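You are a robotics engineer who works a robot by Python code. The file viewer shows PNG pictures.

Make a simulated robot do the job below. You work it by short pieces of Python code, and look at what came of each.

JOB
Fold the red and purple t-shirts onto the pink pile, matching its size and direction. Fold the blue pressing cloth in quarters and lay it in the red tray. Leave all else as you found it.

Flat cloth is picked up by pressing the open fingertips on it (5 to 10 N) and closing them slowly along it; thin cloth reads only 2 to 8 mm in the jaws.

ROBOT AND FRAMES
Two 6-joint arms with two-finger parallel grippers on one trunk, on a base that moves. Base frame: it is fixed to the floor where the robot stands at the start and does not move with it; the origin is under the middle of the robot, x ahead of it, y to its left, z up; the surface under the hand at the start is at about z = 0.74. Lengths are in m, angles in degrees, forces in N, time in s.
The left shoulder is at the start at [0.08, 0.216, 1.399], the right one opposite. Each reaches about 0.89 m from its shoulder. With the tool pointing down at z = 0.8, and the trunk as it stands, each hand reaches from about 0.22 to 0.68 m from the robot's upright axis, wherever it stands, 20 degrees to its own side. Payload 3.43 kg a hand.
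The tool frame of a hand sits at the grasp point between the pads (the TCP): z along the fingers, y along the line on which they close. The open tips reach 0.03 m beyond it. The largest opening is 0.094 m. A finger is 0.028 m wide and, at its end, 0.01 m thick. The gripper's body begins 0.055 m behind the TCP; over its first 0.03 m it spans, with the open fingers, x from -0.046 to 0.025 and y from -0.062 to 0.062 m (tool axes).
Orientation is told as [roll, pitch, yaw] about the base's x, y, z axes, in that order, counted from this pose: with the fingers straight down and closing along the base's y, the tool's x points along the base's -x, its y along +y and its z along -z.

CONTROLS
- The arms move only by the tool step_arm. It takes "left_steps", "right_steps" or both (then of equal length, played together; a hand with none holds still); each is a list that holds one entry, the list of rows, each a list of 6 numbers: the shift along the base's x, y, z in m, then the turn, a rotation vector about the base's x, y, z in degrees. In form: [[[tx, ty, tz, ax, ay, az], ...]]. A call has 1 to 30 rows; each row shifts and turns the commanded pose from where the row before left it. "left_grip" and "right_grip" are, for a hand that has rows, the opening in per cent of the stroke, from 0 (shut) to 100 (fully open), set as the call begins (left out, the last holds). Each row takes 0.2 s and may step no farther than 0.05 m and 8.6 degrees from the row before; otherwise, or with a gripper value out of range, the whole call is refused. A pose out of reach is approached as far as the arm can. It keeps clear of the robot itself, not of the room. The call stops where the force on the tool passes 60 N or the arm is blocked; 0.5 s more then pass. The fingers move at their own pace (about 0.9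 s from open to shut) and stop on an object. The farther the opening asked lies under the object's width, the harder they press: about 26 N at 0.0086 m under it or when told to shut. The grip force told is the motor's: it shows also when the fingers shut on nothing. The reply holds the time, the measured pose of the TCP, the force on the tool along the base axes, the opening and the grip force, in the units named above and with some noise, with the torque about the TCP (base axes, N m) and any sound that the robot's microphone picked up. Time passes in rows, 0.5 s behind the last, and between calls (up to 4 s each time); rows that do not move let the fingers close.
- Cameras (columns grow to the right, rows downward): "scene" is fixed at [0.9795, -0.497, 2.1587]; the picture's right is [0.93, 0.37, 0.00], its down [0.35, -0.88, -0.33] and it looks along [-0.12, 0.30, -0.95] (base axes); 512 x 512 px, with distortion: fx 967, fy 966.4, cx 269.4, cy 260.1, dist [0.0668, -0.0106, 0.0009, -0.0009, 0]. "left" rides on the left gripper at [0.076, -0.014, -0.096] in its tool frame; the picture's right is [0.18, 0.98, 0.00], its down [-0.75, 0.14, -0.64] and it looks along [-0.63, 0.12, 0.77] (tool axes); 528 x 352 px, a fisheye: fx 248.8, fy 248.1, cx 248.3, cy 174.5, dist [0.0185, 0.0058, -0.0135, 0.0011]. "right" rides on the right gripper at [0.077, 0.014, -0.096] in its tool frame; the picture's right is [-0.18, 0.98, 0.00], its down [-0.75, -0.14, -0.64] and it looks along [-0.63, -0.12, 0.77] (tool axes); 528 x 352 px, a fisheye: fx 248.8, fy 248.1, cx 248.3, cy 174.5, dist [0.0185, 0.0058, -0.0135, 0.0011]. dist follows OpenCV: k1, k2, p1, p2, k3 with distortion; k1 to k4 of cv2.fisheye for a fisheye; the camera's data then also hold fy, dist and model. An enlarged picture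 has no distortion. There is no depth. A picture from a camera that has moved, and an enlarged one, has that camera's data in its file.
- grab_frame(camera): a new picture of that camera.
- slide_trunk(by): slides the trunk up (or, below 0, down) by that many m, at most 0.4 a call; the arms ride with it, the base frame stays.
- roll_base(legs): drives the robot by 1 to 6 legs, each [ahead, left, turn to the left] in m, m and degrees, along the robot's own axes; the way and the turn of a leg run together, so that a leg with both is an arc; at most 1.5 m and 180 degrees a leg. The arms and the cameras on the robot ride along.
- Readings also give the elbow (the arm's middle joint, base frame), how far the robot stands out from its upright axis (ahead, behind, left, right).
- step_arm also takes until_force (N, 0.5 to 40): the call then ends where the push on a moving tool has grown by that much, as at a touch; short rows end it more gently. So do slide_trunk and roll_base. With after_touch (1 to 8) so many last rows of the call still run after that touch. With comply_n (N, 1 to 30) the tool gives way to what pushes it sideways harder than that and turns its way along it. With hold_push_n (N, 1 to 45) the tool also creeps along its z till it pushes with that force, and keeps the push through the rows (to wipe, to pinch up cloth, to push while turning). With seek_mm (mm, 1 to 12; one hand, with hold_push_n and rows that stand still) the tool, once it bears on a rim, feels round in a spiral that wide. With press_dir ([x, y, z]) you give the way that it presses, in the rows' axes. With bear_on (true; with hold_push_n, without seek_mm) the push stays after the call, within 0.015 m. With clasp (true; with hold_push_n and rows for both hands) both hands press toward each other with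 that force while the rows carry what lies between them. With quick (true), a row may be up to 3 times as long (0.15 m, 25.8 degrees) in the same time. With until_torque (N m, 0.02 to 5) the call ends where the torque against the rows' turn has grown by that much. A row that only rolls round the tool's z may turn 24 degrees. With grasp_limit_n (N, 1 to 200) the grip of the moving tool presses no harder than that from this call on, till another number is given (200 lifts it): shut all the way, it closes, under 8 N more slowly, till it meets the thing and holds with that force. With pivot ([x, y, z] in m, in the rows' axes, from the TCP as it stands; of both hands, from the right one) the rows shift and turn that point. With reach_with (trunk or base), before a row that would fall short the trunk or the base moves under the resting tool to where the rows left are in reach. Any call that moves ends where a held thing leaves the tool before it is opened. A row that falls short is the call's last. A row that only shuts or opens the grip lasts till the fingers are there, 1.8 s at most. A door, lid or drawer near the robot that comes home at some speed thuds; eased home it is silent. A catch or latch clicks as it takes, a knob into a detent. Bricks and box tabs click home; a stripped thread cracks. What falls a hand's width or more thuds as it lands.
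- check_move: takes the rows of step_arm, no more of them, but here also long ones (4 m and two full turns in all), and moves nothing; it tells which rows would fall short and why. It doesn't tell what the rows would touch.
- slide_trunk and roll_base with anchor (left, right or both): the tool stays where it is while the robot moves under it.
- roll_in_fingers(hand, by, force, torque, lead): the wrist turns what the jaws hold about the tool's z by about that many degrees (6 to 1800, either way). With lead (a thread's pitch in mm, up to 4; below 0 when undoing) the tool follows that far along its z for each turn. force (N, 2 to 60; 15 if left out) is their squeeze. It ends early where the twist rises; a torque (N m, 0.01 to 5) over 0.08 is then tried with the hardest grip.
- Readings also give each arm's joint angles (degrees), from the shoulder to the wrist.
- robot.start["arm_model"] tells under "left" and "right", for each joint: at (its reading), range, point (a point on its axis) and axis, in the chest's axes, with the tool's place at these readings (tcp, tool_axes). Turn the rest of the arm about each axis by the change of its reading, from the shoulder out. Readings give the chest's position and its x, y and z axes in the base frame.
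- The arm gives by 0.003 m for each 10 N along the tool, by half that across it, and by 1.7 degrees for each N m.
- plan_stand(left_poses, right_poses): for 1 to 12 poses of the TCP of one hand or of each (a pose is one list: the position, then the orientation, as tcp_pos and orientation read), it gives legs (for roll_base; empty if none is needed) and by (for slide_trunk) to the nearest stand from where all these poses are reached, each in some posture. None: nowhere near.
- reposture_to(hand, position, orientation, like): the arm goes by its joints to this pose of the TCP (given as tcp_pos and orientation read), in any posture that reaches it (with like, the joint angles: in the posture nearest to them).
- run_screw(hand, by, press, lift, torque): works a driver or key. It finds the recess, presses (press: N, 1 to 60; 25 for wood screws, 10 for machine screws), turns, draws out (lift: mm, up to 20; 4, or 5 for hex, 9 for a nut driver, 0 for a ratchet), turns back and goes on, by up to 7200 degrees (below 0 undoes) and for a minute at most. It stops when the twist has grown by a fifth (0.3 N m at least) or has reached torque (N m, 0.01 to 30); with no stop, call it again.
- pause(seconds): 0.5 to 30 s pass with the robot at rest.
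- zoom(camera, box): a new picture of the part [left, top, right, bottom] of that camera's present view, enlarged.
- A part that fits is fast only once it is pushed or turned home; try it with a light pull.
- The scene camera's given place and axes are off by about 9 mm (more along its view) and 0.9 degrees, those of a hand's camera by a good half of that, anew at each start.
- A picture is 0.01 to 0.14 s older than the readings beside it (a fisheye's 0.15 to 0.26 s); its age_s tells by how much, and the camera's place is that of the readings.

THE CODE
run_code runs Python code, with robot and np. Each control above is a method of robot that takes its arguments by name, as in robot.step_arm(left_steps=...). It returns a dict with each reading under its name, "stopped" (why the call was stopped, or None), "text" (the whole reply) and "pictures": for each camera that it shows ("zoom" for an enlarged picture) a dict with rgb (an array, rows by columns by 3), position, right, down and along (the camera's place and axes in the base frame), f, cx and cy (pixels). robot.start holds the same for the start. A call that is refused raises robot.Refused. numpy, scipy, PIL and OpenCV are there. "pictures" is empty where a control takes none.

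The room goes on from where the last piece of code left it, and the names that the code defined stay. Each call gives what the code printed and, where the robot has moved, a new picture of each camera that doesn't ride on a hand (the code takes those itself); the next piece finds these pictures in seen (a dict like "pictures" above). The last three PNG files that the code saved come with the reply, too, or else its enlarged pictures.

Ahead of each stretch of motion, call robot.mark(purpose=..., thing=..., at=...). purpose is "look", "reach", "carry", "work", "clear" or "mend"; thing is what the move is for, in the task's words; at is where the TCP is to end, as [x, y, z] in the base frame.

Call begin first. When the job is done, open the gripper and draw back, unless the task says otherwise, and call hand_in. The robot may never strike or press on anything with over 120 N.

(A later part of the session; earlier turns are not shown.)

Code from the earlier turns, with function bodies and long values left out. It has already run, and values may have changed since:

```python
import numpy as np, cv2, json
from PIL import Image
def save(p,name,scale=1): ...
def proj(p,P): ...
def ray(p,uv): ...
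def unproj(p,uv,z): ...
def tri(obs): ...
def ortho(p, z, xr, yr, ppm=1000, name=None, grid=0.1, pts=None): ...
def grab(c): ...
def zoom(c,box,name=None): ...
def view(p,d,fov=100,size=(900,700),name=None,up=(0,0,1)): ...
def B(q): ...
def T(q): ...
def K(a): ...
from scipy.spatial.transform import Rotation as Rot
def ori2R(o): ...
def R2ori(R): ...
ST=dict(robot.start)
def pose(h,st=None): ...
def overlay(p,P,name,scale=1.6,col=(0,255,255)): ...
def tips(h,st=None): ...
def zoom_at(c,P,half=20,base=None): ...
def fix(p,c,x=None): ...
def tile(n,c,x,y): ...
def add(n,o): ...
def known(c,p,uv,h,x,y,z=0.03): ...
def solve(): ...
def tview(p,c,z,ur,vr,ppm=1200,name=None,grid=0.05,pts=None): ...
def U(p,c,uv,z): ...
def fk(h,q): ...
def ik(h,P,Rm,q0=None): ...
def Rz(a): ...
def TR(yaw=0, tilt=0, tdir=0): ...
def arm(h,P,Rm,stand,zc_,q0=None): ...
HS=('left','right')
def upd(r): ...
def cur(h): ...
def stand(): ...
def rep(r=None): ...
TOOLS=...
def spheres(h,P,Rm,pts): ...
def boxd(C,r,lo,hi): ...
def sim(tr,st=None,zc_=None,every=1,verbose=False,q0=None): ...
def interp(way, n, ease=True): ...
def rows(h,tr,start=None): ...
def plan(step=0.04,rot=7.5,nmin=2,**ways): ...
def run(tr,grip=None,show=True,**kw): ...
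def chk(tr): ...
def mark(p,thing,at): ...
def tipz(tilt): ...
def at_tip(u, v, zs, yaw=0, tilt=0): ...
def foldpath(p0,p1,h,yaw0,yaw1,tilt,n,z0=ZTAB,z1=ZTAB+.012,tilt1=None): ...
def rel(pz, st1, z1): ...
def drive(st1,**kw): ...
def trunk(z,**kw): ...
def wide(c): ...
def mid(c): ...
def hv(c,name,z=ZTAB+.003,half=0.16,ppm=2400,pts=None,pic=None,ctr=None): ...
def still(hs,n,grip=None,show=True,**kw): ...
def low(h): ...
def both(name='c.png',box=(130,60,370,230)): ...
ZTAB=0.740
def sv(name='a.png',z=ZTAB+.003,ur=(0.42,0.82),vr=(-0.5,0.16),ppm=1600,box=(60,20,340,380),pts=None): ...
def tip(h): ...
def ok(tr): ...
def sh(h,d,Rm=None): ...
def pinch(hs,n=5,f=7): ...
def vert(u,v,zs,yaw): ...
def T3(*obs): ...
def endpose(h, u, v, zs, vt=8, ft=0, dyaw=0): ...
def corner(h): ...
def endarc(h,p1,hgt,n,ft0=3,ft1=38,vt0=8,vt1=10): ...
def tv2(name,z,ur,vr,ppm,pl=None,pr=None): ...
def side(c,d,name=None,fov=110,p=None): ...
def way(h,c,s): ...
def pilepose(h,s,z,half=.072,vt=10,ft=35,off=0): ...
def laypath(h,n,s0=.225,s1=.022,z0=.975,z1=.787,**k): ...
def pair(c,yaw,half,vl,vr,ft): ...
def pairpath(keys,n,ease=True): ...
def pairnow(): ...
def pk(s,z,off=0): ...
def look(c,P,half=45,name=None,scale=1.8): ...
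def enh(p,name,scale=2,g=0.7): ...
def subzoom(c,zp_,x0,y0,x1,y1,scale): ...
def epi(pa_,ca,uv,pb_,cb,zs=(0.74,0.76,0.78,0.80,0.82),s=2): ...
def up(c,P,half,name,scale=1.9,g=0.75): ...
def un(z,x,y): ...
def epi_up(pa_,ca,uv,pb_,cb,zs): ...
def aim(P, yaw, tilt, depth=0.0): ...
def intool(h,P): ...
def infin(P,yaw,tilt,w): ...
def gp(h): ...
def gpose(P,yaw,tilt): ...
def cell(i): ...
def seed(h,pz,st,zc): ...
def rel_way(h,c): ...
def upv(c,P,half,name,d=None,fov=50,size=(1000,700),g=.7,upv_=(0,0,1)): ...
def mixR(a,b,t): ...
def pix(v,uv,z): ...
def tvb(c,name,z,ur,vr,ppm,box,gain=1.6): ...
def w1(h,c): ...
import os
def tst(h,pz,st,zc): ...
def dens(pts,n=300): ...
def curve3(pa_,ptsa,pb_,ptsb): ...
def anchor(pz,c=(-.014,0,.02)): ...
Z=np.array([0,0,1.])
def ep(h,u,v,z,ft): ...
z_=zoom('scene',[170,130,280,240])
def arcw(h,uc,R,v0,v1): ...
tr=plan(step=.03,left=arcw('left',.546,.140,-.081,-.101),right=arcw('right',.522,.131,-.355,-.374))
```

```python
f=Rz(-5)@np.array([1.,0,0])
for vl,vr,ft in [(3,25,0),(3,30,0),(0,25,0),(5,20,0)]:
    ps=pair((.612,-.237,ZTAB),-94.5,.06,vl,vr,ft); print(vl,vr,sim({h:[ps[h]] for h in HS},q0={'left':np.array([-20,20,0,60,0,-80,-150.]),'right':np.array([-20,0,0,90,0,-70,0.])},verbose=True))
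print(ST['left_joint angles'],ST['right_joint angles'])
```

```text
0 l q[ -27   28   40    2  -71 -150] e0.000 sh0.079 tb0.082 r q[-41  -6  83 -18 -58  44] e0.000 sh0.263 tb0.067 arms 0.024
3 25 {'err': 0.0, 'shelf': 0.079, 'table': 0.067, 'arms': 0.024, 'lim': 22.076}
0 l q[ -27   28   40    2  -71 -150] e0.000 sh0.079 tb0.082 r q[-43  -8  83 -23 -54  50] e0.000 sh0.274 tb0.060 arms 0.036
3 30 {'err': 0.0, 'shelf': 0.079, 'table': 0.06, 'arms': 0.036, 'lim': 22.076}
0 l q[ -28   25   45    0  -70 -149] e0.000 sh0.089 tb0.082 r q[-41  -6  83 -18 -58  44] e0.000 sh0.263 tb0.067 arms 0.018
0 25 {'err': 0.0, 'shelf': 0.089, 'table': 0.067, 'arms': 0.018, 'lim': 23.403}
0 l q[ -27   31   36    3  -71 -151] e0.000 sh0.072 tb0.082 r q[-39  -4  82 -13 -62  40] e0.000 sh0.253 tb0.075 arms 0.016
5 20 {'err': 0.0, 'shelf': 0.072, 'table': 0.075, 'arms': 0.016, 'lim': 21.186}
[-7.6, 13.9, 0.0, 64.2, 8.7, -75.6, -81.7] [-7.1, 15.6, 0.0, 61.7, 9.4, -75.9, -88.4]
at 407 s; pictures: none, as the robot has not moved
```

```python
hov=pair((.612,-.237,ZTAB+.04),-94.5,.062,3,26,0)
cL,cR=cur('left'),cur('right')
tr1={'left':[sh('left',f*d+Z*z) for d,z in[(.003,0),(.012,-.001),(.026,-.001),(.04,0),(.046,.01),(.04,.03)]],
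     'right':[sh('right',f*d+Z*z) for d,z in[(.003,0),(.016,-.001),(.034,-.001),(.052,0),(.06,.01),(.052,.03)]]}
if ok(tr1):
    mark('clear','blue pressing cloth',tr1['left'][-1][0]); still(HS,1,grip=36,show=False); run(tr1,show=False)
    tr=plan(step=.03,rot=8,left=[(np.array([.70,-.15,.83]),mixR(cL[1],hov['left'][1],.45)),hov['left']],right=[(np.array([.60,-.33,.825]),mixR(cR[1],hov['right'][1],.45)),hov['right']])
    sim(tr,every=3,verbose=True)
    if ok(tr) and sim(tr)['arms']>.005:
        mark('reach','blue pressing cloth',hov['left'][0]); run(tr)
        sv('a.png',ur=(.46,.76),vr=(-.42,.0),ppm=2200,box=(70,50,330,370))
        tv2('b.png',ZTAB+.003,(0.48,.74),(-0.42,-0.04),1700)
```

```text
6 rows 0.022 0.0 {'err': 0.0, 'shelf': 0.013, 'table': 0.09, 'arms': 0.154, 'lim': 36.5} every row is in reach
0 l q[ -7  20  62   9 -80 -85] e0.000 sh0.012 tb0.125 r q[ -7  21  60  10 -78 -85] e0.000 sh0.049 tb0.124 arms 0.151
3 l q[ -9  19  64   8 -83 -99] e0.000 sh0.012 tb0.135 r q[ -8   8  79  10 -79 -67] e0.000 sh0.114 tb0.128 arms 0.137
6 l q[ -13   20   65    6  -86 -116] e0.000 sh0.019 tb0.140 r q[-13  -3  91   8 -73 -41] e0.000 sh0.183 tb0.129 arms 0.111
9 l q[ -19   21   63    4  -85 -132] e0.000 sh0.033 tb0.137 r q[-24  -9  97  -1 -65  -7] e0.000 sh0.219 tb0.122 arms 0.070
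12 l q[ -24   23   58    2  -83 -144] e0.000 sh0.051 tb0.128 r q[-36 -10  95 -12 -63  28] e0.000 sh0.240 tb0.111 arms 0.037
14 l q[ -27   24   54    2  -81 -150] e0.000 sh0.060 tb0.122 r q[-42  -8  93 -17 -64  43] e0.000 sh0.246 tb0.105 arms 0.024
15 rows 0.019 7.5 {'err': 0.0, 'shelf': 0.011, 'table': 0.105, 'arms': 0.024, 'lim': 22.223} every row is in reach
left [ 0.6622 -0.2413  0.8103] dir [-0.05  0.01 -1.  ] y [-0.07 -1.   -0.  ] w 0.0338 gf 0.0 F [ 2.9 -0.8  1.3]
right [ 0.5487 -0.2332  0.8112] dir [ 0.44 -0.03 -0.9 ] y [0.08 1.   0.  ] w 0.0336 gf 0.2 F [0.8 0.6 0. ]
stand [ 0.165 -0.165 -8.1  ] 1.429 t 414.5
at 415 s; pictures: scene, a.png, b.png
```

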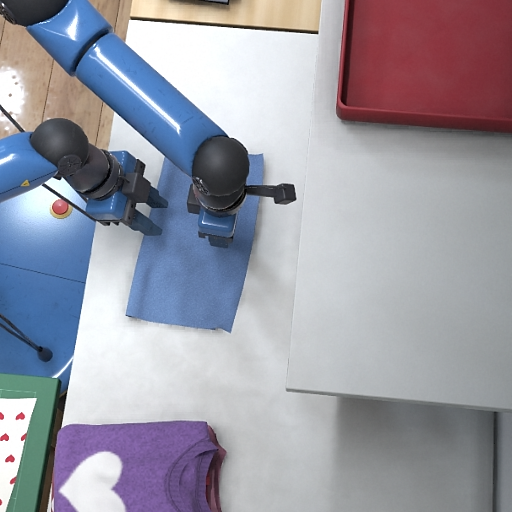

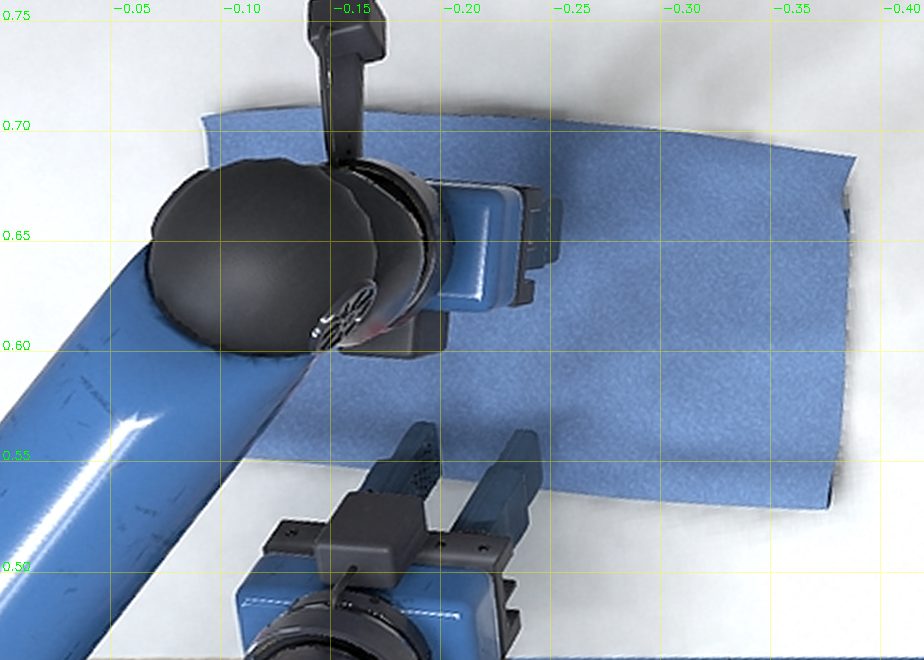

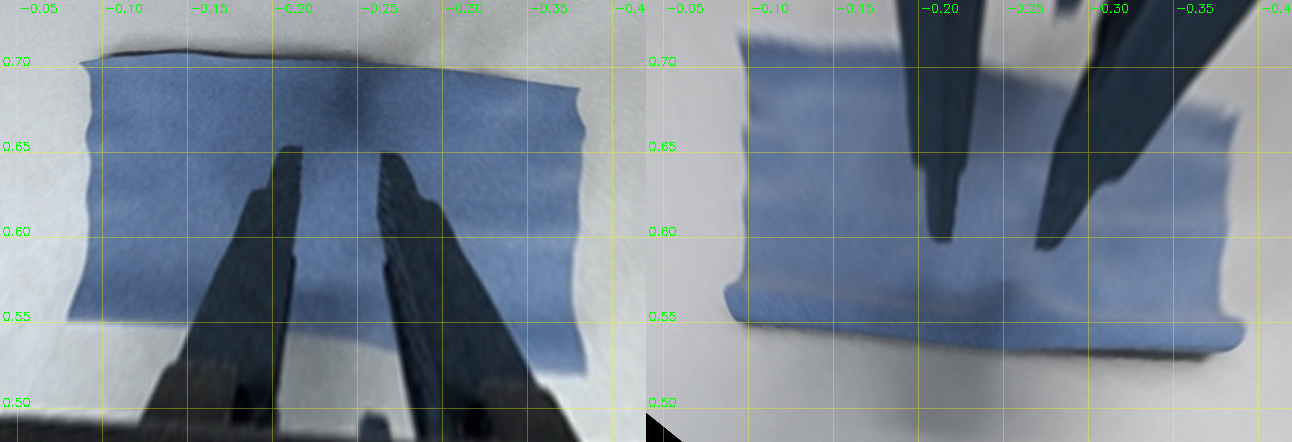

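```python
g=pair((.6115,-.2367,ZTAB+.009),-93,.062,3,26,0)
tr=plan(step=.014,left=[g['left']],right=[g['right']])
if ok(tr):
    run(tr,show=False); pinch(HS,5,f=7); both('b.png',box=(110,40,390,240))
    sv('a.png',ur=(.46,.76),vr=(-.42,.0),ppm=2200,box=(70,50,330,370))
```

```text
3 rows 0.013 0.6 {'err': 0.0, 'shelf': 0.063, 'table': 0.075, 'arms': 0.029, 'lim': 22.94} every row is in reach
low [np.float64(0.7415), np.float64(0.7433)] [6.4, 1.8]
left [ 0.662  -0.2396  0.7722] dir [-0.05  0.   -1.  ] y [-0.06 -1.   -0.  ] w 0.0019 gf 26.0 F [ 1.  -0.2  7.3]
right [ 0.5491 -0.2326  0.7744] dir [ 0.44 -0.03 -0.9 ] y [ 0.05  1.   -0.  ] w 0.0 gf 21.3 F [-0.2 -0.8  8.1]
stand [ 0.163 -0.165 -8.1  ] 1.429 t 419.3
at 420 s; pictures: scene, b.png, a.png
```

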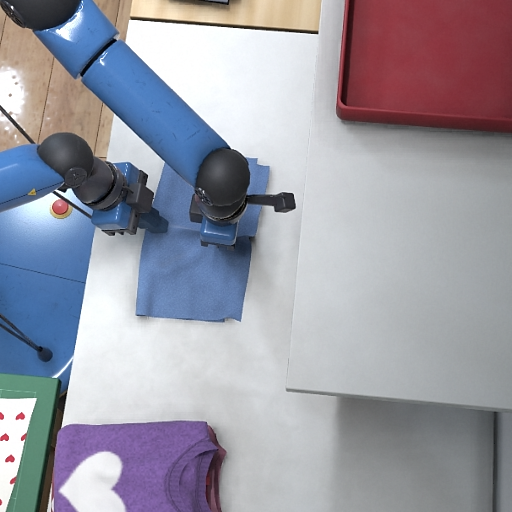

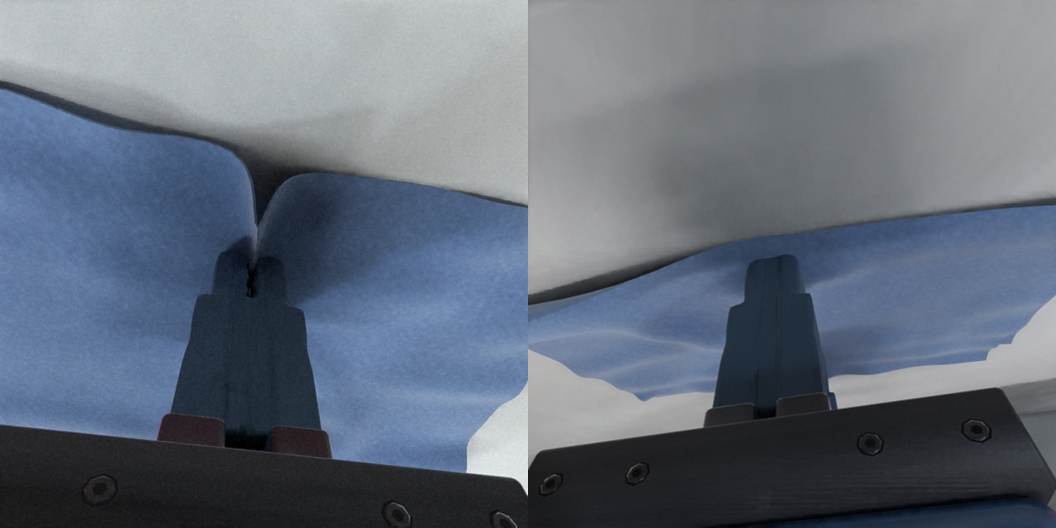

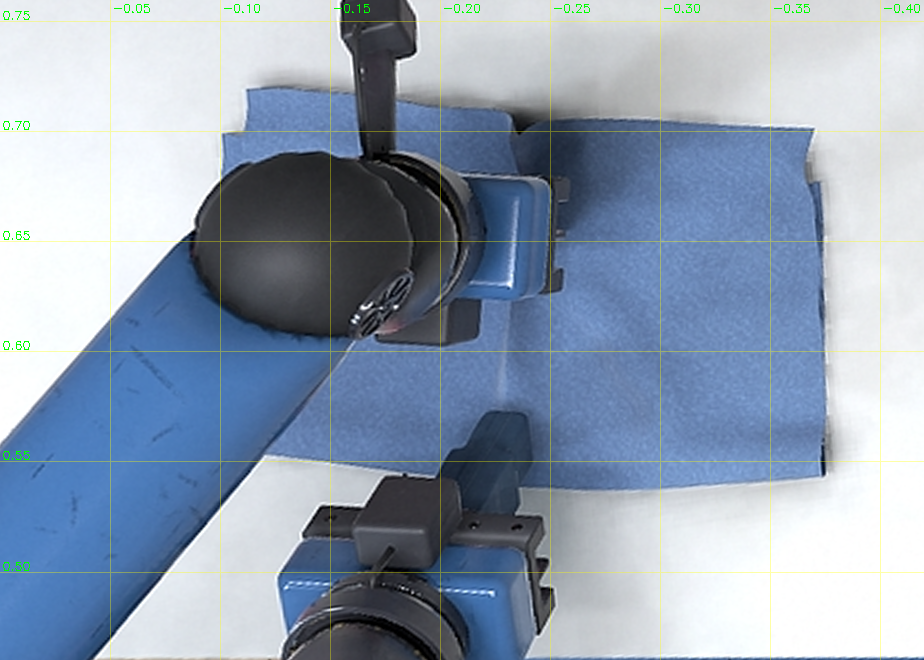

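```python
z_=zoom('left',[205,95,285,175]); a=z_['rgb'].astype(np.float32)/255; Image.fromarray(cv2.resize((np.clip(a*2.6,0,1)**.7*255).astype(np.uint8),None,fx=1.7,fy=1.7,interpolation=cv2.INTER_CUBIC)).save('a.png')
upv('right',(.62,-.237,.745),130,'b.png',fov=80,size=(1200,600),g=.85)
```

```text
at 420 s; pictures: a.png, b.png
```

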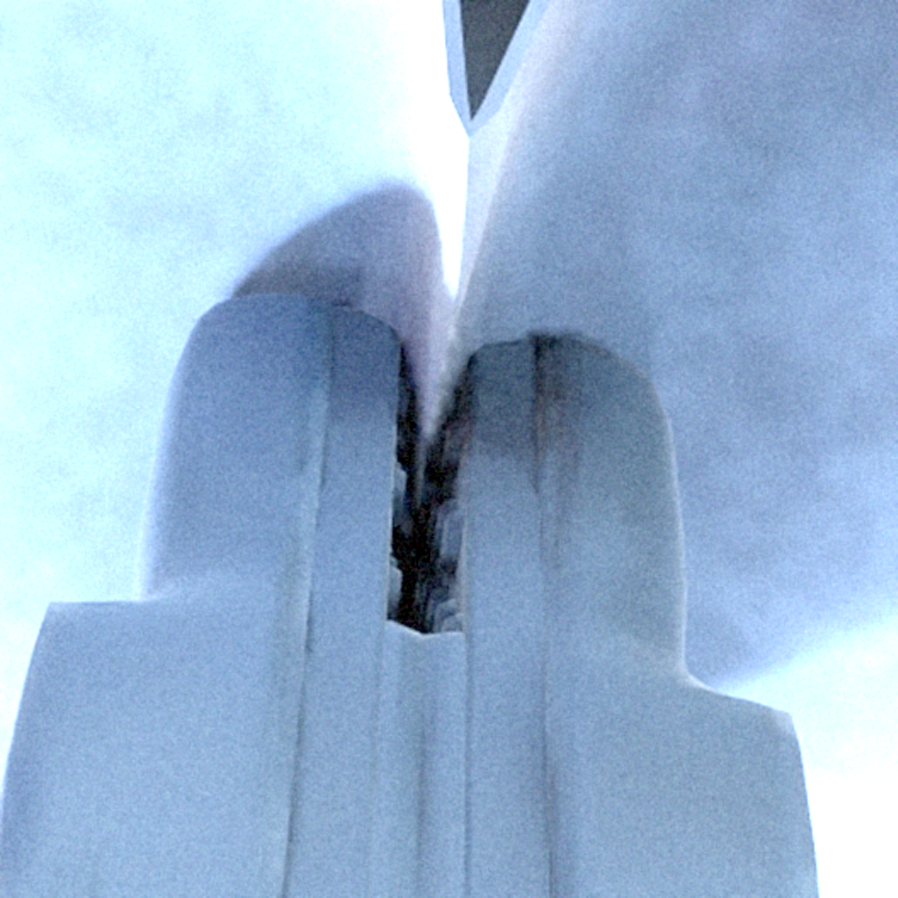

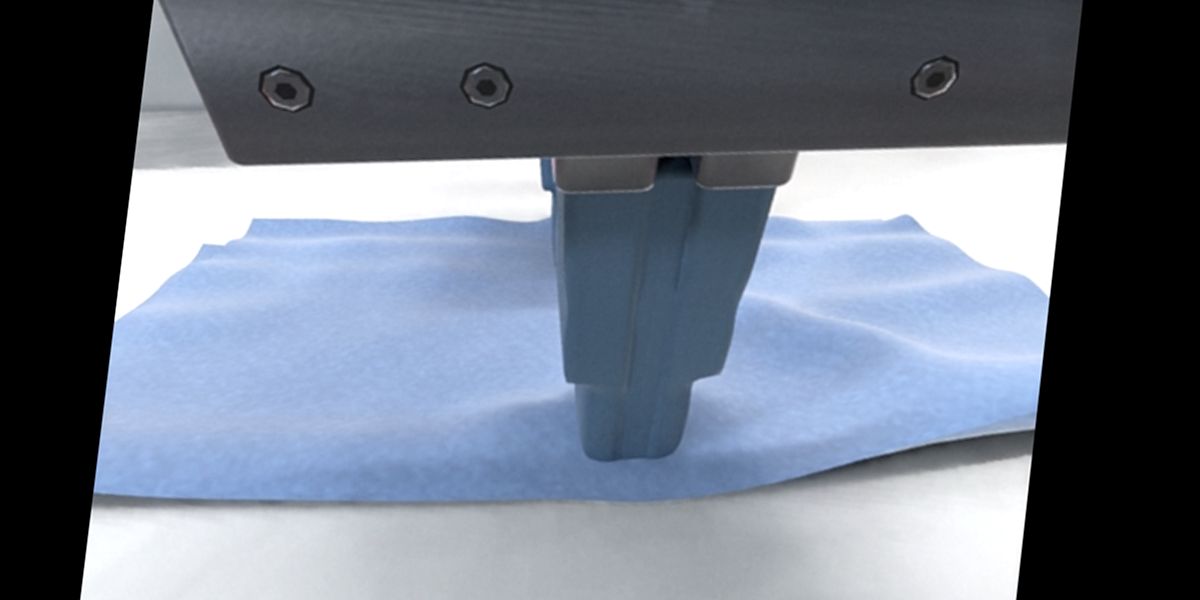

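```python
mark('mend','blue pressing cloth',cur('left')[0])
still(HS,2,grip={'left':34,'right':10},show=False)
g=pair((.6125,-.2367,ZTAB+.008),-93,.059,3,26,0)
run({h:[g[h]]*3 for h in HS},grip=62,show=False)
r=still(HS,7,hold_push_n=9,press_dir=[0,0,-1]); print([round(low(h),4) for h in HS])
if min(ST[h+'_ft_force'][2] for h in HS)<6: still(HS,4,hold_push_n=9,press_dir=[0,0,-1])
sv('c.png',ur=(.46,.76),vr=(-.42,.0),ppm=1600,box=(70,50,330,370))
still(HS,5,grip=0,hold_push_n=9,press_dir=[0,0,-1]); both('b.png',box=(110,40,390,240))
sv('a.png',ur=(.46,.76),vr=(-.42,.0),ppm=2200,box=(70,50,330,370))
```

```text
left [ 0.6586 -0.239   0.7721] dir [-0.05  0.   -1.  ] y [-0.06 -1.    0.  ] w 0.0578 gf 0.0 F [-1.5  1.8 10.2]
right [ 0.5508 -0.2337  0.7743] dir [ 0.44 -0.02 -0.9 ] y [0.05 1.   0.  ] w 0.0588 gf 0.2 F [0.9 0.6 8.2]
stand [ 0.163 -0.164 -8.1  ] 1.429 t 424.2
[np.float64(0.7414), np.float64(0.7414)]
left [ 0.6588 -0.2387  0.7722] dir [-0.05 -0.   -1.  ] y [-0.05 -1.    0.  ] w 0.0061 gf 17.3 F [-1.4  0.3  9.3]
right [ 0.5516 -0.2334  0.7743] dir [ 0.45 -0.02 -0.89] y [0.05 1.   0.  ] w 0.0038 gf 8.8 F [0.1 0.9 8.8]
stand [ 0.163 -0.164 -8.1  ] 1.429 t 430.2
at 432 s; pictures: scene, c.png, b.png, a.png
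```

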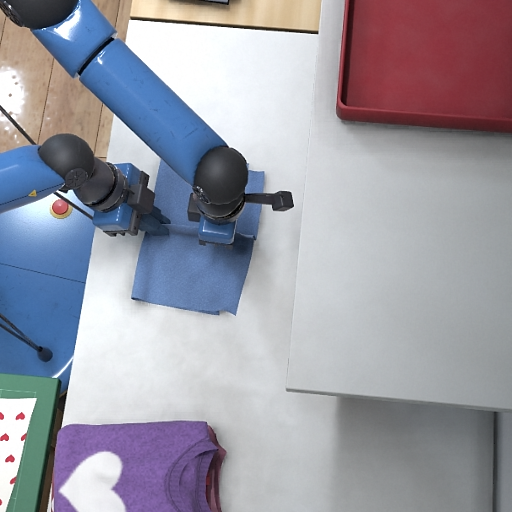

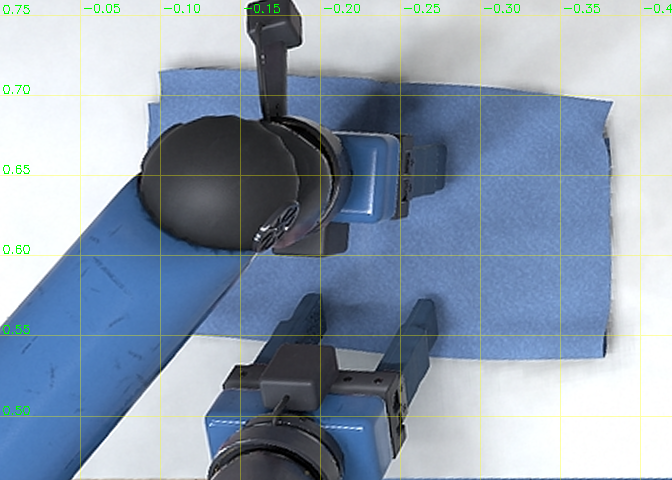

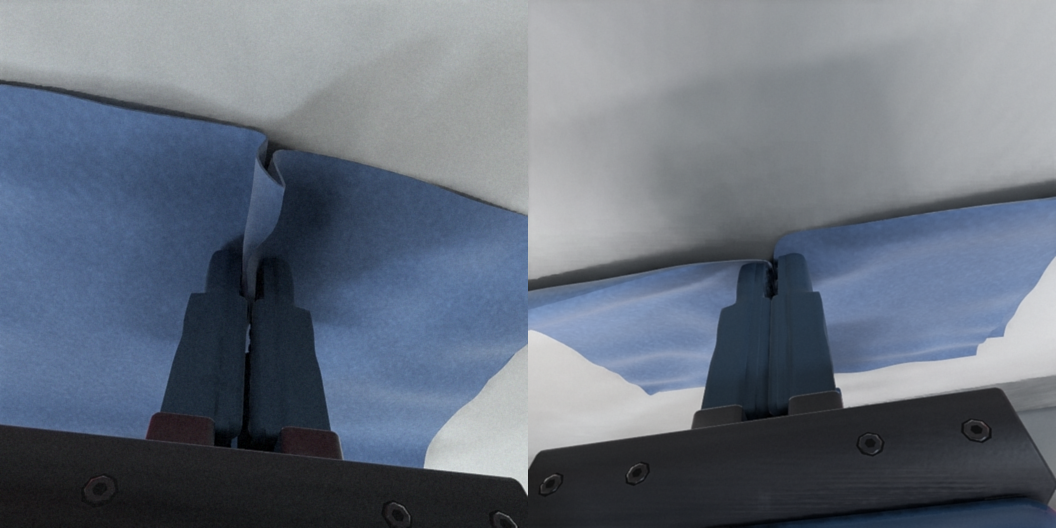

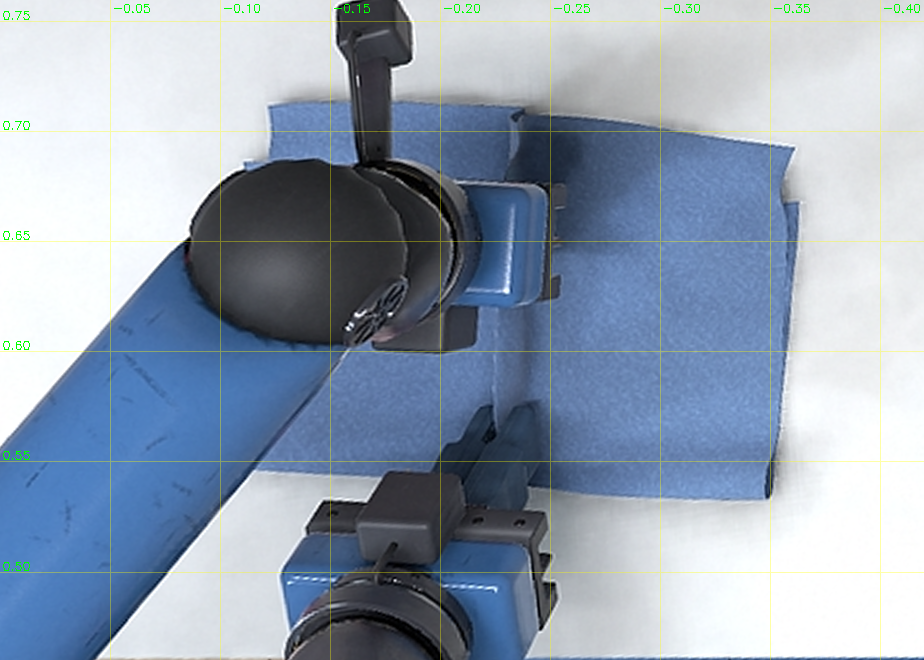

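```python
k0=pairnow()+[3,26,0]; print(np.round(k0,4)); HB=k0[4]
tr=pairpath([k0,[.605,-.237,.80,-93,HB,3,26,0],[.592,-.236,.905,-90,HB,3,27,0]],9)
if ok(tr):
    mark('work','blue pressing cloth',tr['left'][-1][0]); run(tr)
    save(zoom('scene',[80,80,300,300]),'a.png',1.6)
    Image.fromarray(np.hstack([grab(h)['rgb'] for h in HS])).resize((1584,528)).save('b.png')
for st in [stand()[0],(0.175,-0.14,0)]:
  for key in [(.97,1.25,50),(.98,1.21,45),(.93,1.15,38),(.87,1.09,30)]:
    ps=pair((key[0],-.065,key[1]),0,HB,20,20,key[2]); q0={'left':np.array([0,30,0,60,20,-70,-90.]),'right':np.array([-20,30,0,60,20,-70,-70.])}
    print(np.round(st,2),key,sim({h:[ps[h]] for h in HS},st,1.5,q0=q0))
```

```text
[  0.6118  -0.2364   0.7415 -92.9627   0.059    3.      26.       0.    ]
9 rows 0.023 0.8 {'err': 0.0, 'shelf': 0.04, 'table': 0.08, 'arms': 0.011, 'lim': 8.224} every row is in reach
left [ 0.6378 -0.2354  0.9321] dir [-0.06  0.   -1.  ] y [ 0. -1. -0.] w 0.0061 gf 17.0 F [ 0.7  1.5 -0.5]
right [ 0.5308 -0.2368  0.9335] dir [ 0.45  0.   -0.89] y [0. 1. 0.] w 0.0038 gf 7.3 F [-0.9  0.8  2. ]
stand [ 0.165 -0.165 -8.1  ] 1.429 t 439.2
[ 0.16 -0.16 -8.1 ] (0.97, 1.25, 50) {'err': 0.0, 'shelf': 0.138, 'table': 0.442, 'arms': 0.05, 'lim': 36.453}
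[ 0.16 -0.16 -8.1 ] (0.98, 1.21, 45) {'err': 0.0, 'shelf': 0.102, 'table': 0.448, 'arms': 0.05, 'lim': 37.791}
[ 0.16 -0.16 -8.1 ] (0.93, 1.15, 38) {'err': 0.0, 'shelf': 0.049, 'table': 0.418, 'arms': 0.05, 'lim': 33.372}
[ 0.16 -0.16 -8.1 ] (0.87, 1.09, 30) {'err': 0.0, 'shelf': -0.004, 'table': 0.392, 'arms': 0.05, 'lim': 28.671}
[ 0.18 -0.14  0.  ] (0.97, 1.25, 50) {'err': 0.0, 'shelf': 0.138, 'table': 0.453, 'arms': 0.05, 'lim': 39.924}
[ 0.18 -0.14  0.  ] (0.98, 1.21, 45) {'err': 0.0, 'shelf': 0.102, 'table': 0.462, 'arms': 0.05, 'lim': 41.491}
[ 0.18 -0.14  0.  ] (0.93, 1.15, 38) {'err': 0.0, 'shelf': 0.049, 'table': 0.43, 'arms': 0.05, 'lim': 36.758}
[ 0.18 -0.14  0.  ] (0.87, 1.09, 30) {'err': 0.0, 'shelf': -0.004, 'table': 0.392, 'arms': 0.05, 'lim': 31.769}
at 441 s; pictures: scene, a.png, b.png
```

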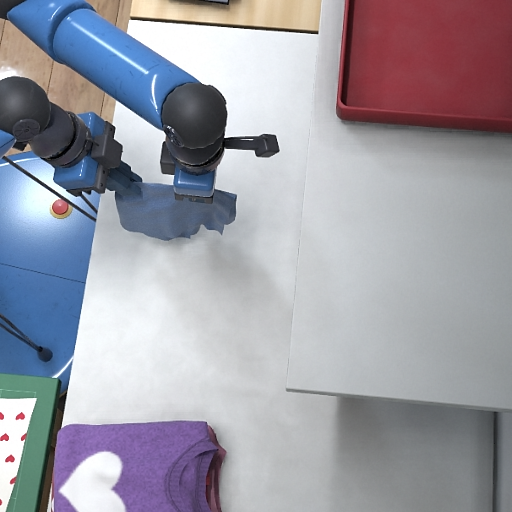

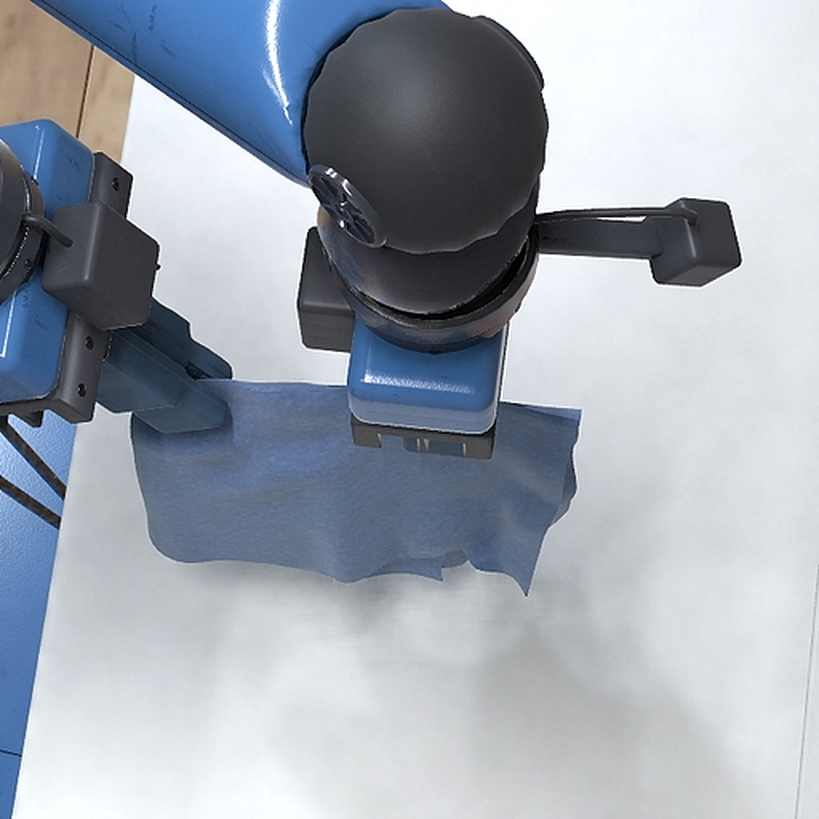

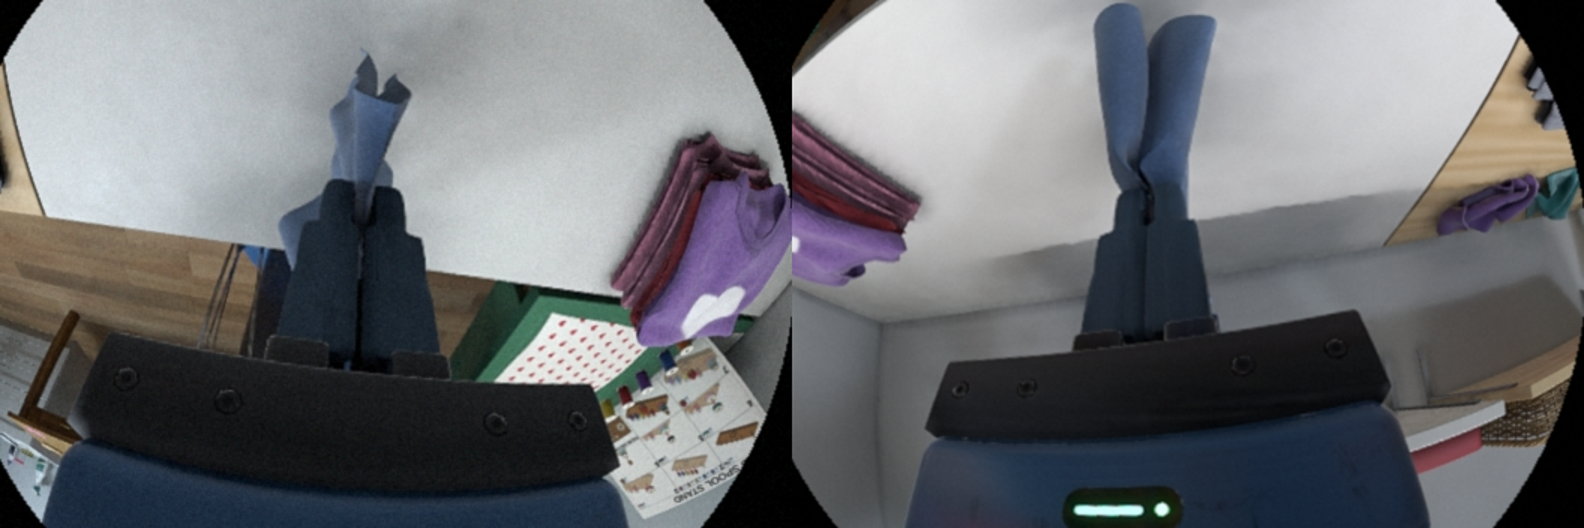

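```python
import inspect
print(pairnow(), stand(), HB)
```

```text
[np.float64(0.5908155080118112), np.float64(-0.23602166126132273), np.float64(0.9009825175309183), np.float64(-89.24431974040633), np.float64(0.058588438023177765)] ((np.float64(0.164541311559287), np.float64(-0.16485119590209116), -8.1), np.float64(1.4293)) 0.05898253786036107
at 441 s; pictures: none, as the robot has not moved
```

```python
p=grab('scene'); Image.fromarray(p['rgb']).resize((1024,1024),Image.LANCZOS).save('a.png')
a=[grab(h)['rgb'] for h in HS]; Image.fromarray(np.hstack(a)).save('b.png')
z=zoom('scene',[150,120,400,370]); Image.fromarray(z['rgb']).save('c.png')
```

```text
at 448 s; pictures: a.png, b.png, c.png
```

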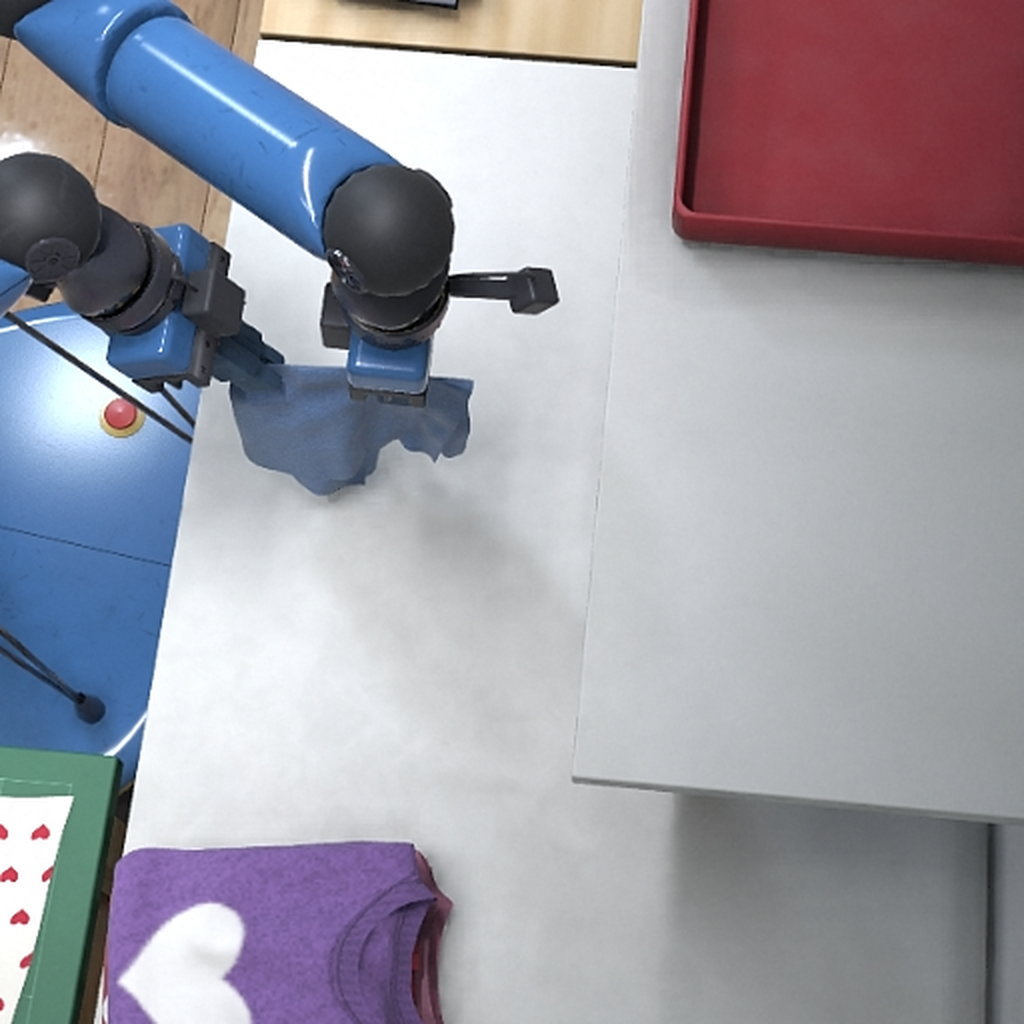

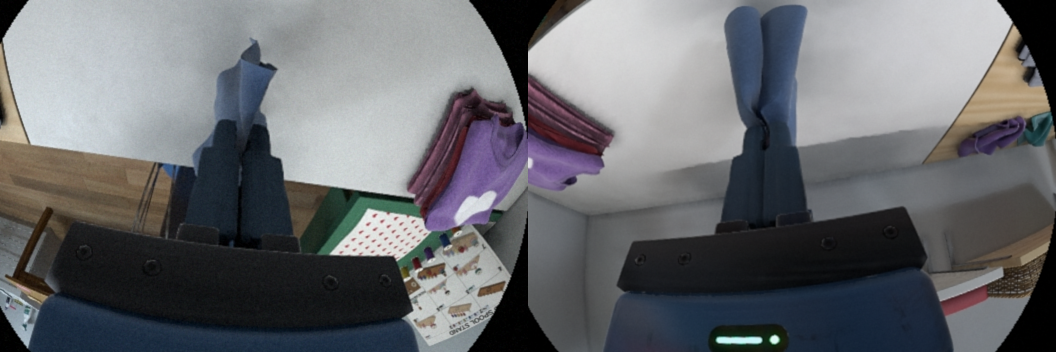

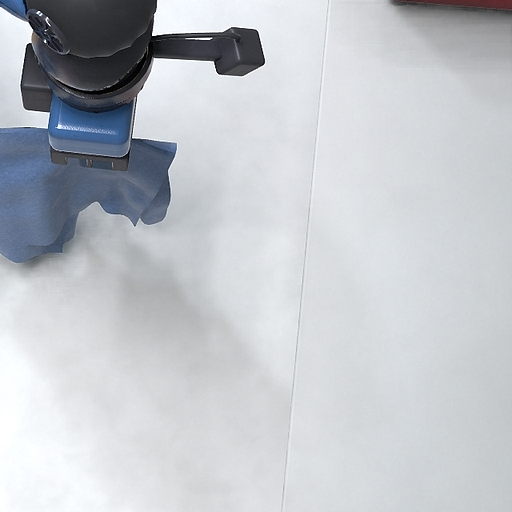

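```python
st,zc0=stand(); dz=1.50-zc0
k0=pairnow(); k0[2]+=dz
keys=[k0+[3,27,0],[.615,-.19,1.07,-55,HB,9,23,10],[.66,-.12,1.20,-18,HB,15,18,28],[.76,-.075,1.27,0,HB,17,17,45],[.95,-.066,1.26,0,HB,17,17,50]]
tr=pairpath(keys,26)
print(sim(tr,st,1.50,every=2,verbose=True))
for h in HS:
    P=np.array([p[0] for p in tr[h]]); print(h,np.linalg.norm(np.diff(P,axis=0),axis=1).max(), max(np.degrees(Rot.from_matrix(a[1]@b[1].T).magnitude()) for a,b in zip(tr[h][1:],tr[h][:-1])))
```

```text
0 l q[ -27   18   88    3 -108 -140] e0.000 sh0.047 tb0.322 r q[-41 -12 120 -13 -84  28] e0.000 sh0.230 tb0.305 arms 0.025
2 l q[ -23   17   93    6 -112 -134] e0.000 sh0.057 tb0.343 r q[-40 -11 122 -11 -88  17] e0.000 sh0.213 tb0.328 arms 0.028
4 l q[ -19   16  100   10 -115 -127] e0.002 sh0.077 tb0.369 r q[-38  -7 125  -8 -94   4] e0.000 sh0.193 tb0.347 arms 0.030
6 l q[ -13   13  108   14 -115 -119] e0.012 sh0.090 tb0.370 r q[ -38   -3  127   -7 -100   -9] e0.000 sh0.173 tb0.351 arms 0.031
8 l q[  -8   10  118   19 -115 -110] e0.019 sh0.097 tb0.368 r q[ -38    3  128   -7 -106  -22] e0.000 sh0.161 tb0.360 arms 0.032
10 l q[  -2    9  127   23 -115 -101] e0.021 sh0.125 tb0.367 r q[ -39   10  128   -8 -111  -35] e0.000 sh0.164 tb0.375 arms 0.032
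12 l q[   3    9  134   25 -115  -93] e0.019 sh0.160 tb0.367 r q[ -40   16  127   -9 -112  -47] e0.000 sh0.179 tb0.390 arms 0.033
14 l q[   6   11  138   24 -115  -87] e0.010 sh0.190 tb0.368 r q[ -39   21  124   -8 -109  -58] e0.000 sh0.201 tb0.396 arms 0.034
16 l q[   8   16  139   20 -112  -84] e0.000 sh0.187 tb0.373 r q[ -37   27  119   -5 -101  -68] e0.000 sh0.189 tb0.407 arms 0.035
18 l q[   9   19  132   18 -105  -86] e0.000 sh0.171 tb0.378 r q[-35  31 110  -3 -93 -72] e0.000 sh0.171 tb0.418 arms 0.036
20 l q[  9  23 123  18 -97 -88] e0.000 sh0.159 tb0.389 r q[-33  35  99  -2 -84 -74] e0.000 sh0.159 tb0.434 arms 0.036
22 l q[  9  28 112  18 -91 -91] e0.000 sh0.155 tb0.405 r q[-31  41  87  -1 -76 -75] e0.000 sh0.155 tb0.458 arms 0.036
24 l q[  9  33 101  18 -85 -93] e0.000 sh0.150 tb0.424 r q[-29  47  74   1 -69 -77] e0.000 sh0.150 tb0.487 arms 0.036
25 l q[  9  35  96  18 -82 -93] e0.000 sh0.148 tb0.433 r q[-28  50  68   1 -65 -78] e0.000 sh0.148 tb0.502 arms 0.036
{'err': 0.021, 'shelf': 0.047, 'table': 0.305, 'arms': 0.025, 'lim': 0.0}
left 0.027182224493950375 6.466809720604595
right 0.031369221091583785 6.55850673826312
at 448 s; pictures: none, as the robot has not moved
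```

```python
keys=[k0+[3,27,0],[.625,-.195,1.06,-55,HB,2,28,16],[.68,-.125,1.19,-20,HB,8,24,37],[.78,-.078,1.265,0,HB,16,18,50],[.95,-.066,1.26,0,HB,17,17,50]]
tr=pairpath(keys,26)
print(sim(tr,st,1.50,every=2,verbose=True))
for h in HS:
    P=np.array([p[0] for p in tr[h]]); print(h,np.linalg.norm(np.diff(P,axis=0),axis=1).max(), max(np.degrees(Rot.from_matrix(a[1]@b[1].T).magnitude()) for a,b in zip(tr[h][1:],tr[h][:-1])))
# cloth far/bottom corner clearance
for i in range(26):
    c=[tr[h][i][0]+tr[h][i][1]@np.array([.0135,0,.03]) for h in HS]; d=(c[0]-c[1]); d/=np.linalg.norm(d)
    print(i,(c[0]+d*.035+[0,0,-.135]).round(3),end='; ')
print(TOOLS)
```

```text
0 l q[ -27   17   89    3 -107 -140] e0.000 sh0.048 tb0.321 r q[-42 -13 119 -14 -83  28] e0.000 sh0.229 tb0.303 arms 0.025
2 l q[ -23   15   95    6 -108 -134] e0.000 sh0.059 tb0.337 r q[-41 -11 122 -14 -86  17] e0.000 sh0.209 tb0.321 arms 0.027
4 l q[ -19   12  103    8 -109 -127] e0.000 sh0.080 tb0.359 r q[-40  -9 124 -13 -88   4] e0.000 sh0.187 tb0.344 arms 0.027
6 l q[ -15   10  111   11 -109 -119] e0.000 sh0.082 tb0.369 r q[-40  -6 126 -12 -91 -10] e0.000 sh0.165 tb0.348 arms 0.027
8 l q[ -10    8  120   13 -109 -111] e0.000 sh0.087 tb0.368 r q[-39  -2 128 -12 -93 -23] e0.000 sh0.152 tb0.352 arms 0.028
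10 l q[  -6    7  128   15 -109 -104] e0.000 sh0.113 tb0.367 r q[-40   3 129 -12 -96 -36] e0.000 sh0.155 tb0.360 arms 0.029
12 l q[  -1    7  134   16 -108  -97] e0.000 sh0.148 tb0.367 r q[-39   9 129 -11 -97 -48] e0.000 sh0.170 tb0.372 arms 0.031
14 l q[   3    8  138   16 -106  -92] e0.000 sh0.159 tb0.367 r q[-38  15 126  -8 -95 -59] e0.000 sh0.179 tb0.389 arms 0.032
16 l q[   5   11  138   15 -102  -88] e0.000 sh0.165 tb0.368 r q[-36  22 120  -5 -91 -69] e0.000 sh0.169 tb0.396 arms 0.035
18 l q[  7  16 132  16 -98 -87] e0.000 sh0.160 tb0.373 r q[-34  28 111  -2 -86 -73] e0.000 sh0.160 tb0.410 arms 0.036
20 l q[  9  22 122  17 -94 -89] e0.000 sh0.153 tb0.385 r q[-32  34 100  -2 -81 -74] e0.000 sh0.153 tb0.429 arms 0.036
22 l q[  9  27 112  18 -89 -91] e0.000 sh0.151 tb0.403 r q[-31  40  87  -1 -75 -76] e0.000 sh0.151 tb0.456 arms 0.036
24 l q[  9  33 101  18 -84 -93] e0.000 sh0.149 tb0.423 r q[-29  47  74   1 -68 -77] e0.000 sh0.149 tb0.487 arms 0.036
25 l q[  9  35  96  18 -82 -93] e0.000 sh0.148 tb0.433 r q[-28  50  68   1 -65 -78] e0.000 sh0.148 tb0.502 arms 0.036
{'err': 0.0, 'shelf': 0.048, 'table': 0.303, 'arms': 0.025, 'lim': 5.878}
left 0.02627019684735778 6.256001266170698
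right 0.03037182819964571 6.297621719961865
0 [ 0.687 -0.226  0.844]; 1 [ 0.69  -0.215  0.854]; 2 [ 0.693 -0.203  0.865]; 3 [ 0.695 -0.189  0.877]; 4 [ 0.698 -0.175  0.891]; 5 [ 0.7   -0.159  0.906]; 6 [ 0.702 -0.144  0.922]; 7 [ 0.703 -0.128  0.94 ]; 8 [ 0.704 -0.111  0.959]; 9 [ 0.704 -0.094  0.98 ]; 10 [ 0.705 -0.078  1.   ]; 11 [ 0.706 -0.062  1.021]; 12 [ 0.709 -0.047  1.041]; 13 [ 0.713 -0.034  1.059]; 14 [ 0.72  -0.02   1.079]; 15 [ 0.73  -0.007  1.099]; 16 [0.744 0.004 1.116]; 17 [0.762 0.012 1.127]; 18 [0.783 0.016 1.13 ]; 19 [0.807 0.02  1.13 ]; 20 [0.833 0.022 1.13 ]; 21 [0.859 0.025 1.129]; 22 [0.885 0.026 1.129]; 23 [0.909 0.027 1.127]; 24 [0.931 0.028 1.126]; 25 [0.95  0.028 1.125]; [((0, -0.052, 0.015), 0.016), ((0, -0.052, -0.01), 0.016), ((0, -0.052, -0.035), 0.016), ((0, 0.052, 0.015), 0.016), ((0, 0.052, -0.01), 0.016), ((0, 0.052, -0.035), 0.016), ((-0.005, -0.045, -0.08), 0.028), ((-0.005, -0.045, -0.105), 0.028), ((-0.005, 0, -0.08), 0.028), ((-0.005, 0, -0.105), 0.028), ((-0.005, 0.045, -0.08), 0.028), ((-0.005, 0.045, -0.105), 0.028), ((0.005, -0.045, -0.08), 0.028), ((0.005, -0.045, -0.105), 0.028), ((0.005, 0, -0.08), 0.028), ((0.005, 0, -0.105), 0.028), ((0.005, 0.045, -0.08), 0.028), ((0.005, 0.045, -0.105), 0.028), ((-0.04, 0, -0.1), 0.028), ((0.076, 0, -0.1), 0.026), ((0, 0, -0.15), 0.048), ((0, 0, -0.205), 0.056)]
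at 448 s; pictures: none, as the robot has not moved
```

```python
mark('carry','blue pressing cloth',pair((.95,-.066,1.26),0,HB,17,17,50)['left'][0])
trunk(1.50)
keys[0]=pairnow()+[3,27,0]
tr=pairpath(keys,26)
if ok(tr): run(tr)
print(pairnow())
a=[grab(h)['rgb'] for h in HS]; Image.fromarray(np.hstack(a)).save('b.png')
z=zoom('scene',[262,0,512,200]); Image.fromarray(z['rgb']).save('c.png')
```

```text
left [ 0.6379 -0.2355  1.002 ] dir [-0.06  0.   -1.  ] y [-0. -1. -0.] w 0.0059 gf 15.5 F [ 0.3  0.4 -0.5]
right [ 0.531  -0.2369  1.0034] dir [ 0.45  0.   -0.89] y [-0.  1. -0.] w 0.0036 gf 7.3 F [0.1 0.6 0.7]
stand [ 0.165 -0.165 -8.1  ] 1.5 t 449.7
26 rows 0.03 6.3 {'err': 0.0, 'shelf': 0.048, 'table': 0.302, 'arms': 0.025, 'lim': 5.854} every row is in reach
left [ 0.9266 -0.011   1.2807] dir [ 0.73 -0.29 -0.62] y [0.64 0.   0.77] w 0.0061 gf 17.4 F [-1.3 -0.1 -3. ]
right [ 0.9261 -0.121   1.2813] dir [ 0.73  0.3  -0.62] y [-0.64 -0.   -0.77] w 0.0038 gf 7.5 F [0.1 2.4 1. ]
stand [ 0.166 -0.165 -8.1  ] 1.5 t 456.6
[np.float64(0.9513588342167978), np.float64(-0.06582592881422843), np.float64(1.2599882713630262), np.float64(-0.24119268087081025), np.float64(0.05909760734462547)]
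at 458 s; pictures: scene, b.png, c.png
```

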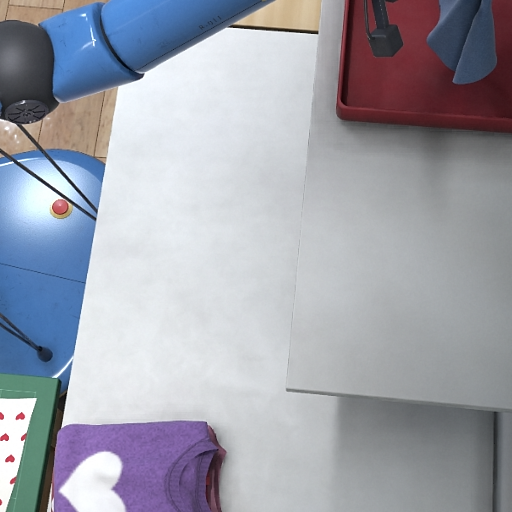

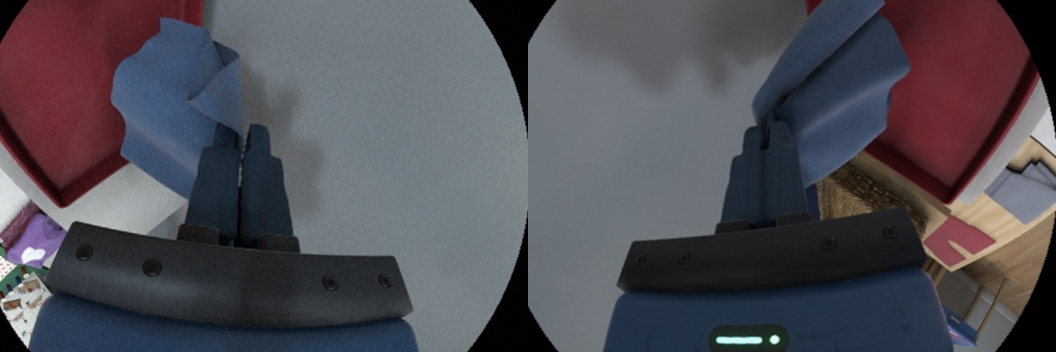

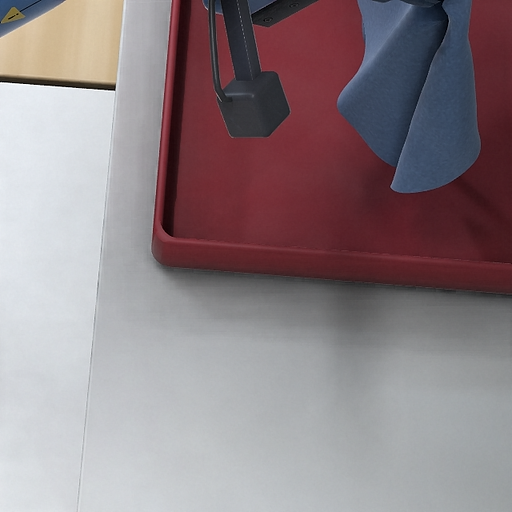

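```python
pl=wide('left'); pr=wide('right')
ims=[]
for c,p in (('left',pl),('right',pr)):
    v=view(p,B((.95,-.066,1.17))-p['position'],75,(800,700),up=B((0,0,1)))
    a=v['rgb'].astype(np.float32); hi=np.percentile(a[a>0],95); ims.append((np.clip(a/hi,0,1)**.75*255).astype(np.uint8)); globals()['v_'+c]=v
Image.fromarray(np.hstack(ims)).save('a.png')
zs=zoom('scene',[392,0,512,120]); Image.fromarray(zs['rgb']).resize((900,900),Image.LANCZOS).save('b.png')
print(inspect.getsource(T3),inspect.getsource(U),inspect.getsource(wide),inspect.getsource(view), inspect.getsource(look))
```

```text
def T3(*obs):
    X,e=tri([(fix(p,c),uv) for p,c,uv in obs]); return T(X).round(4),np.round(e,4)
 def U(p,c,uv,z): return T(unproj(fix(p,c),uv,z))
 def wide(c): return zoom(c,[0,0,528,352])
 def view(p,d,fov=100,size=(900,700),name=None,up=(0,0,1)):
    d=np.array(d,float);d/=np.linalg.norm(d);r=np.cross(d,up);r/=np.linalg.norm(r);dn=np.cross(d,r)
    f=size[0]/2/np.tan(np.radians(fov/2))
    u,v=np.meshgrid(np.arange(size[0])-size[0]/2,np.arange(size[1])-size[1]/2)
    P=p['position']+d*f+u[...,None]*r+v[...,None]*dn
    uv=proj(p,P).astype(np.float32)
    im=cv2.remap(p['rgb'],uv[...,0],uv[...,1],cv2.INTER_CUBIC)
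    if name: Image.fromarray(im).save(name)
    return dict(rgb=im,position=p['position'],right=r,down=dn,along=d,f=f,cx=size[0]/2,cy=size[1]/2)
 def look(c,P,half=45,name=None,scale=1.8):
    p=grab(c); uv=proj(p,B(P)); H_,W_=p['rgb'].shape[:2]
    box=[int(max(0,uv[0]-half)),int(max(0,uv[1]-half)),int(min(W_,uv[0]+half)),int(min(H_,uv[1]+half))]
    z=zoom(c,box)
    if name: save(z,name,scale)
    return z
at 465 s; pictures: a.png, b.png
```

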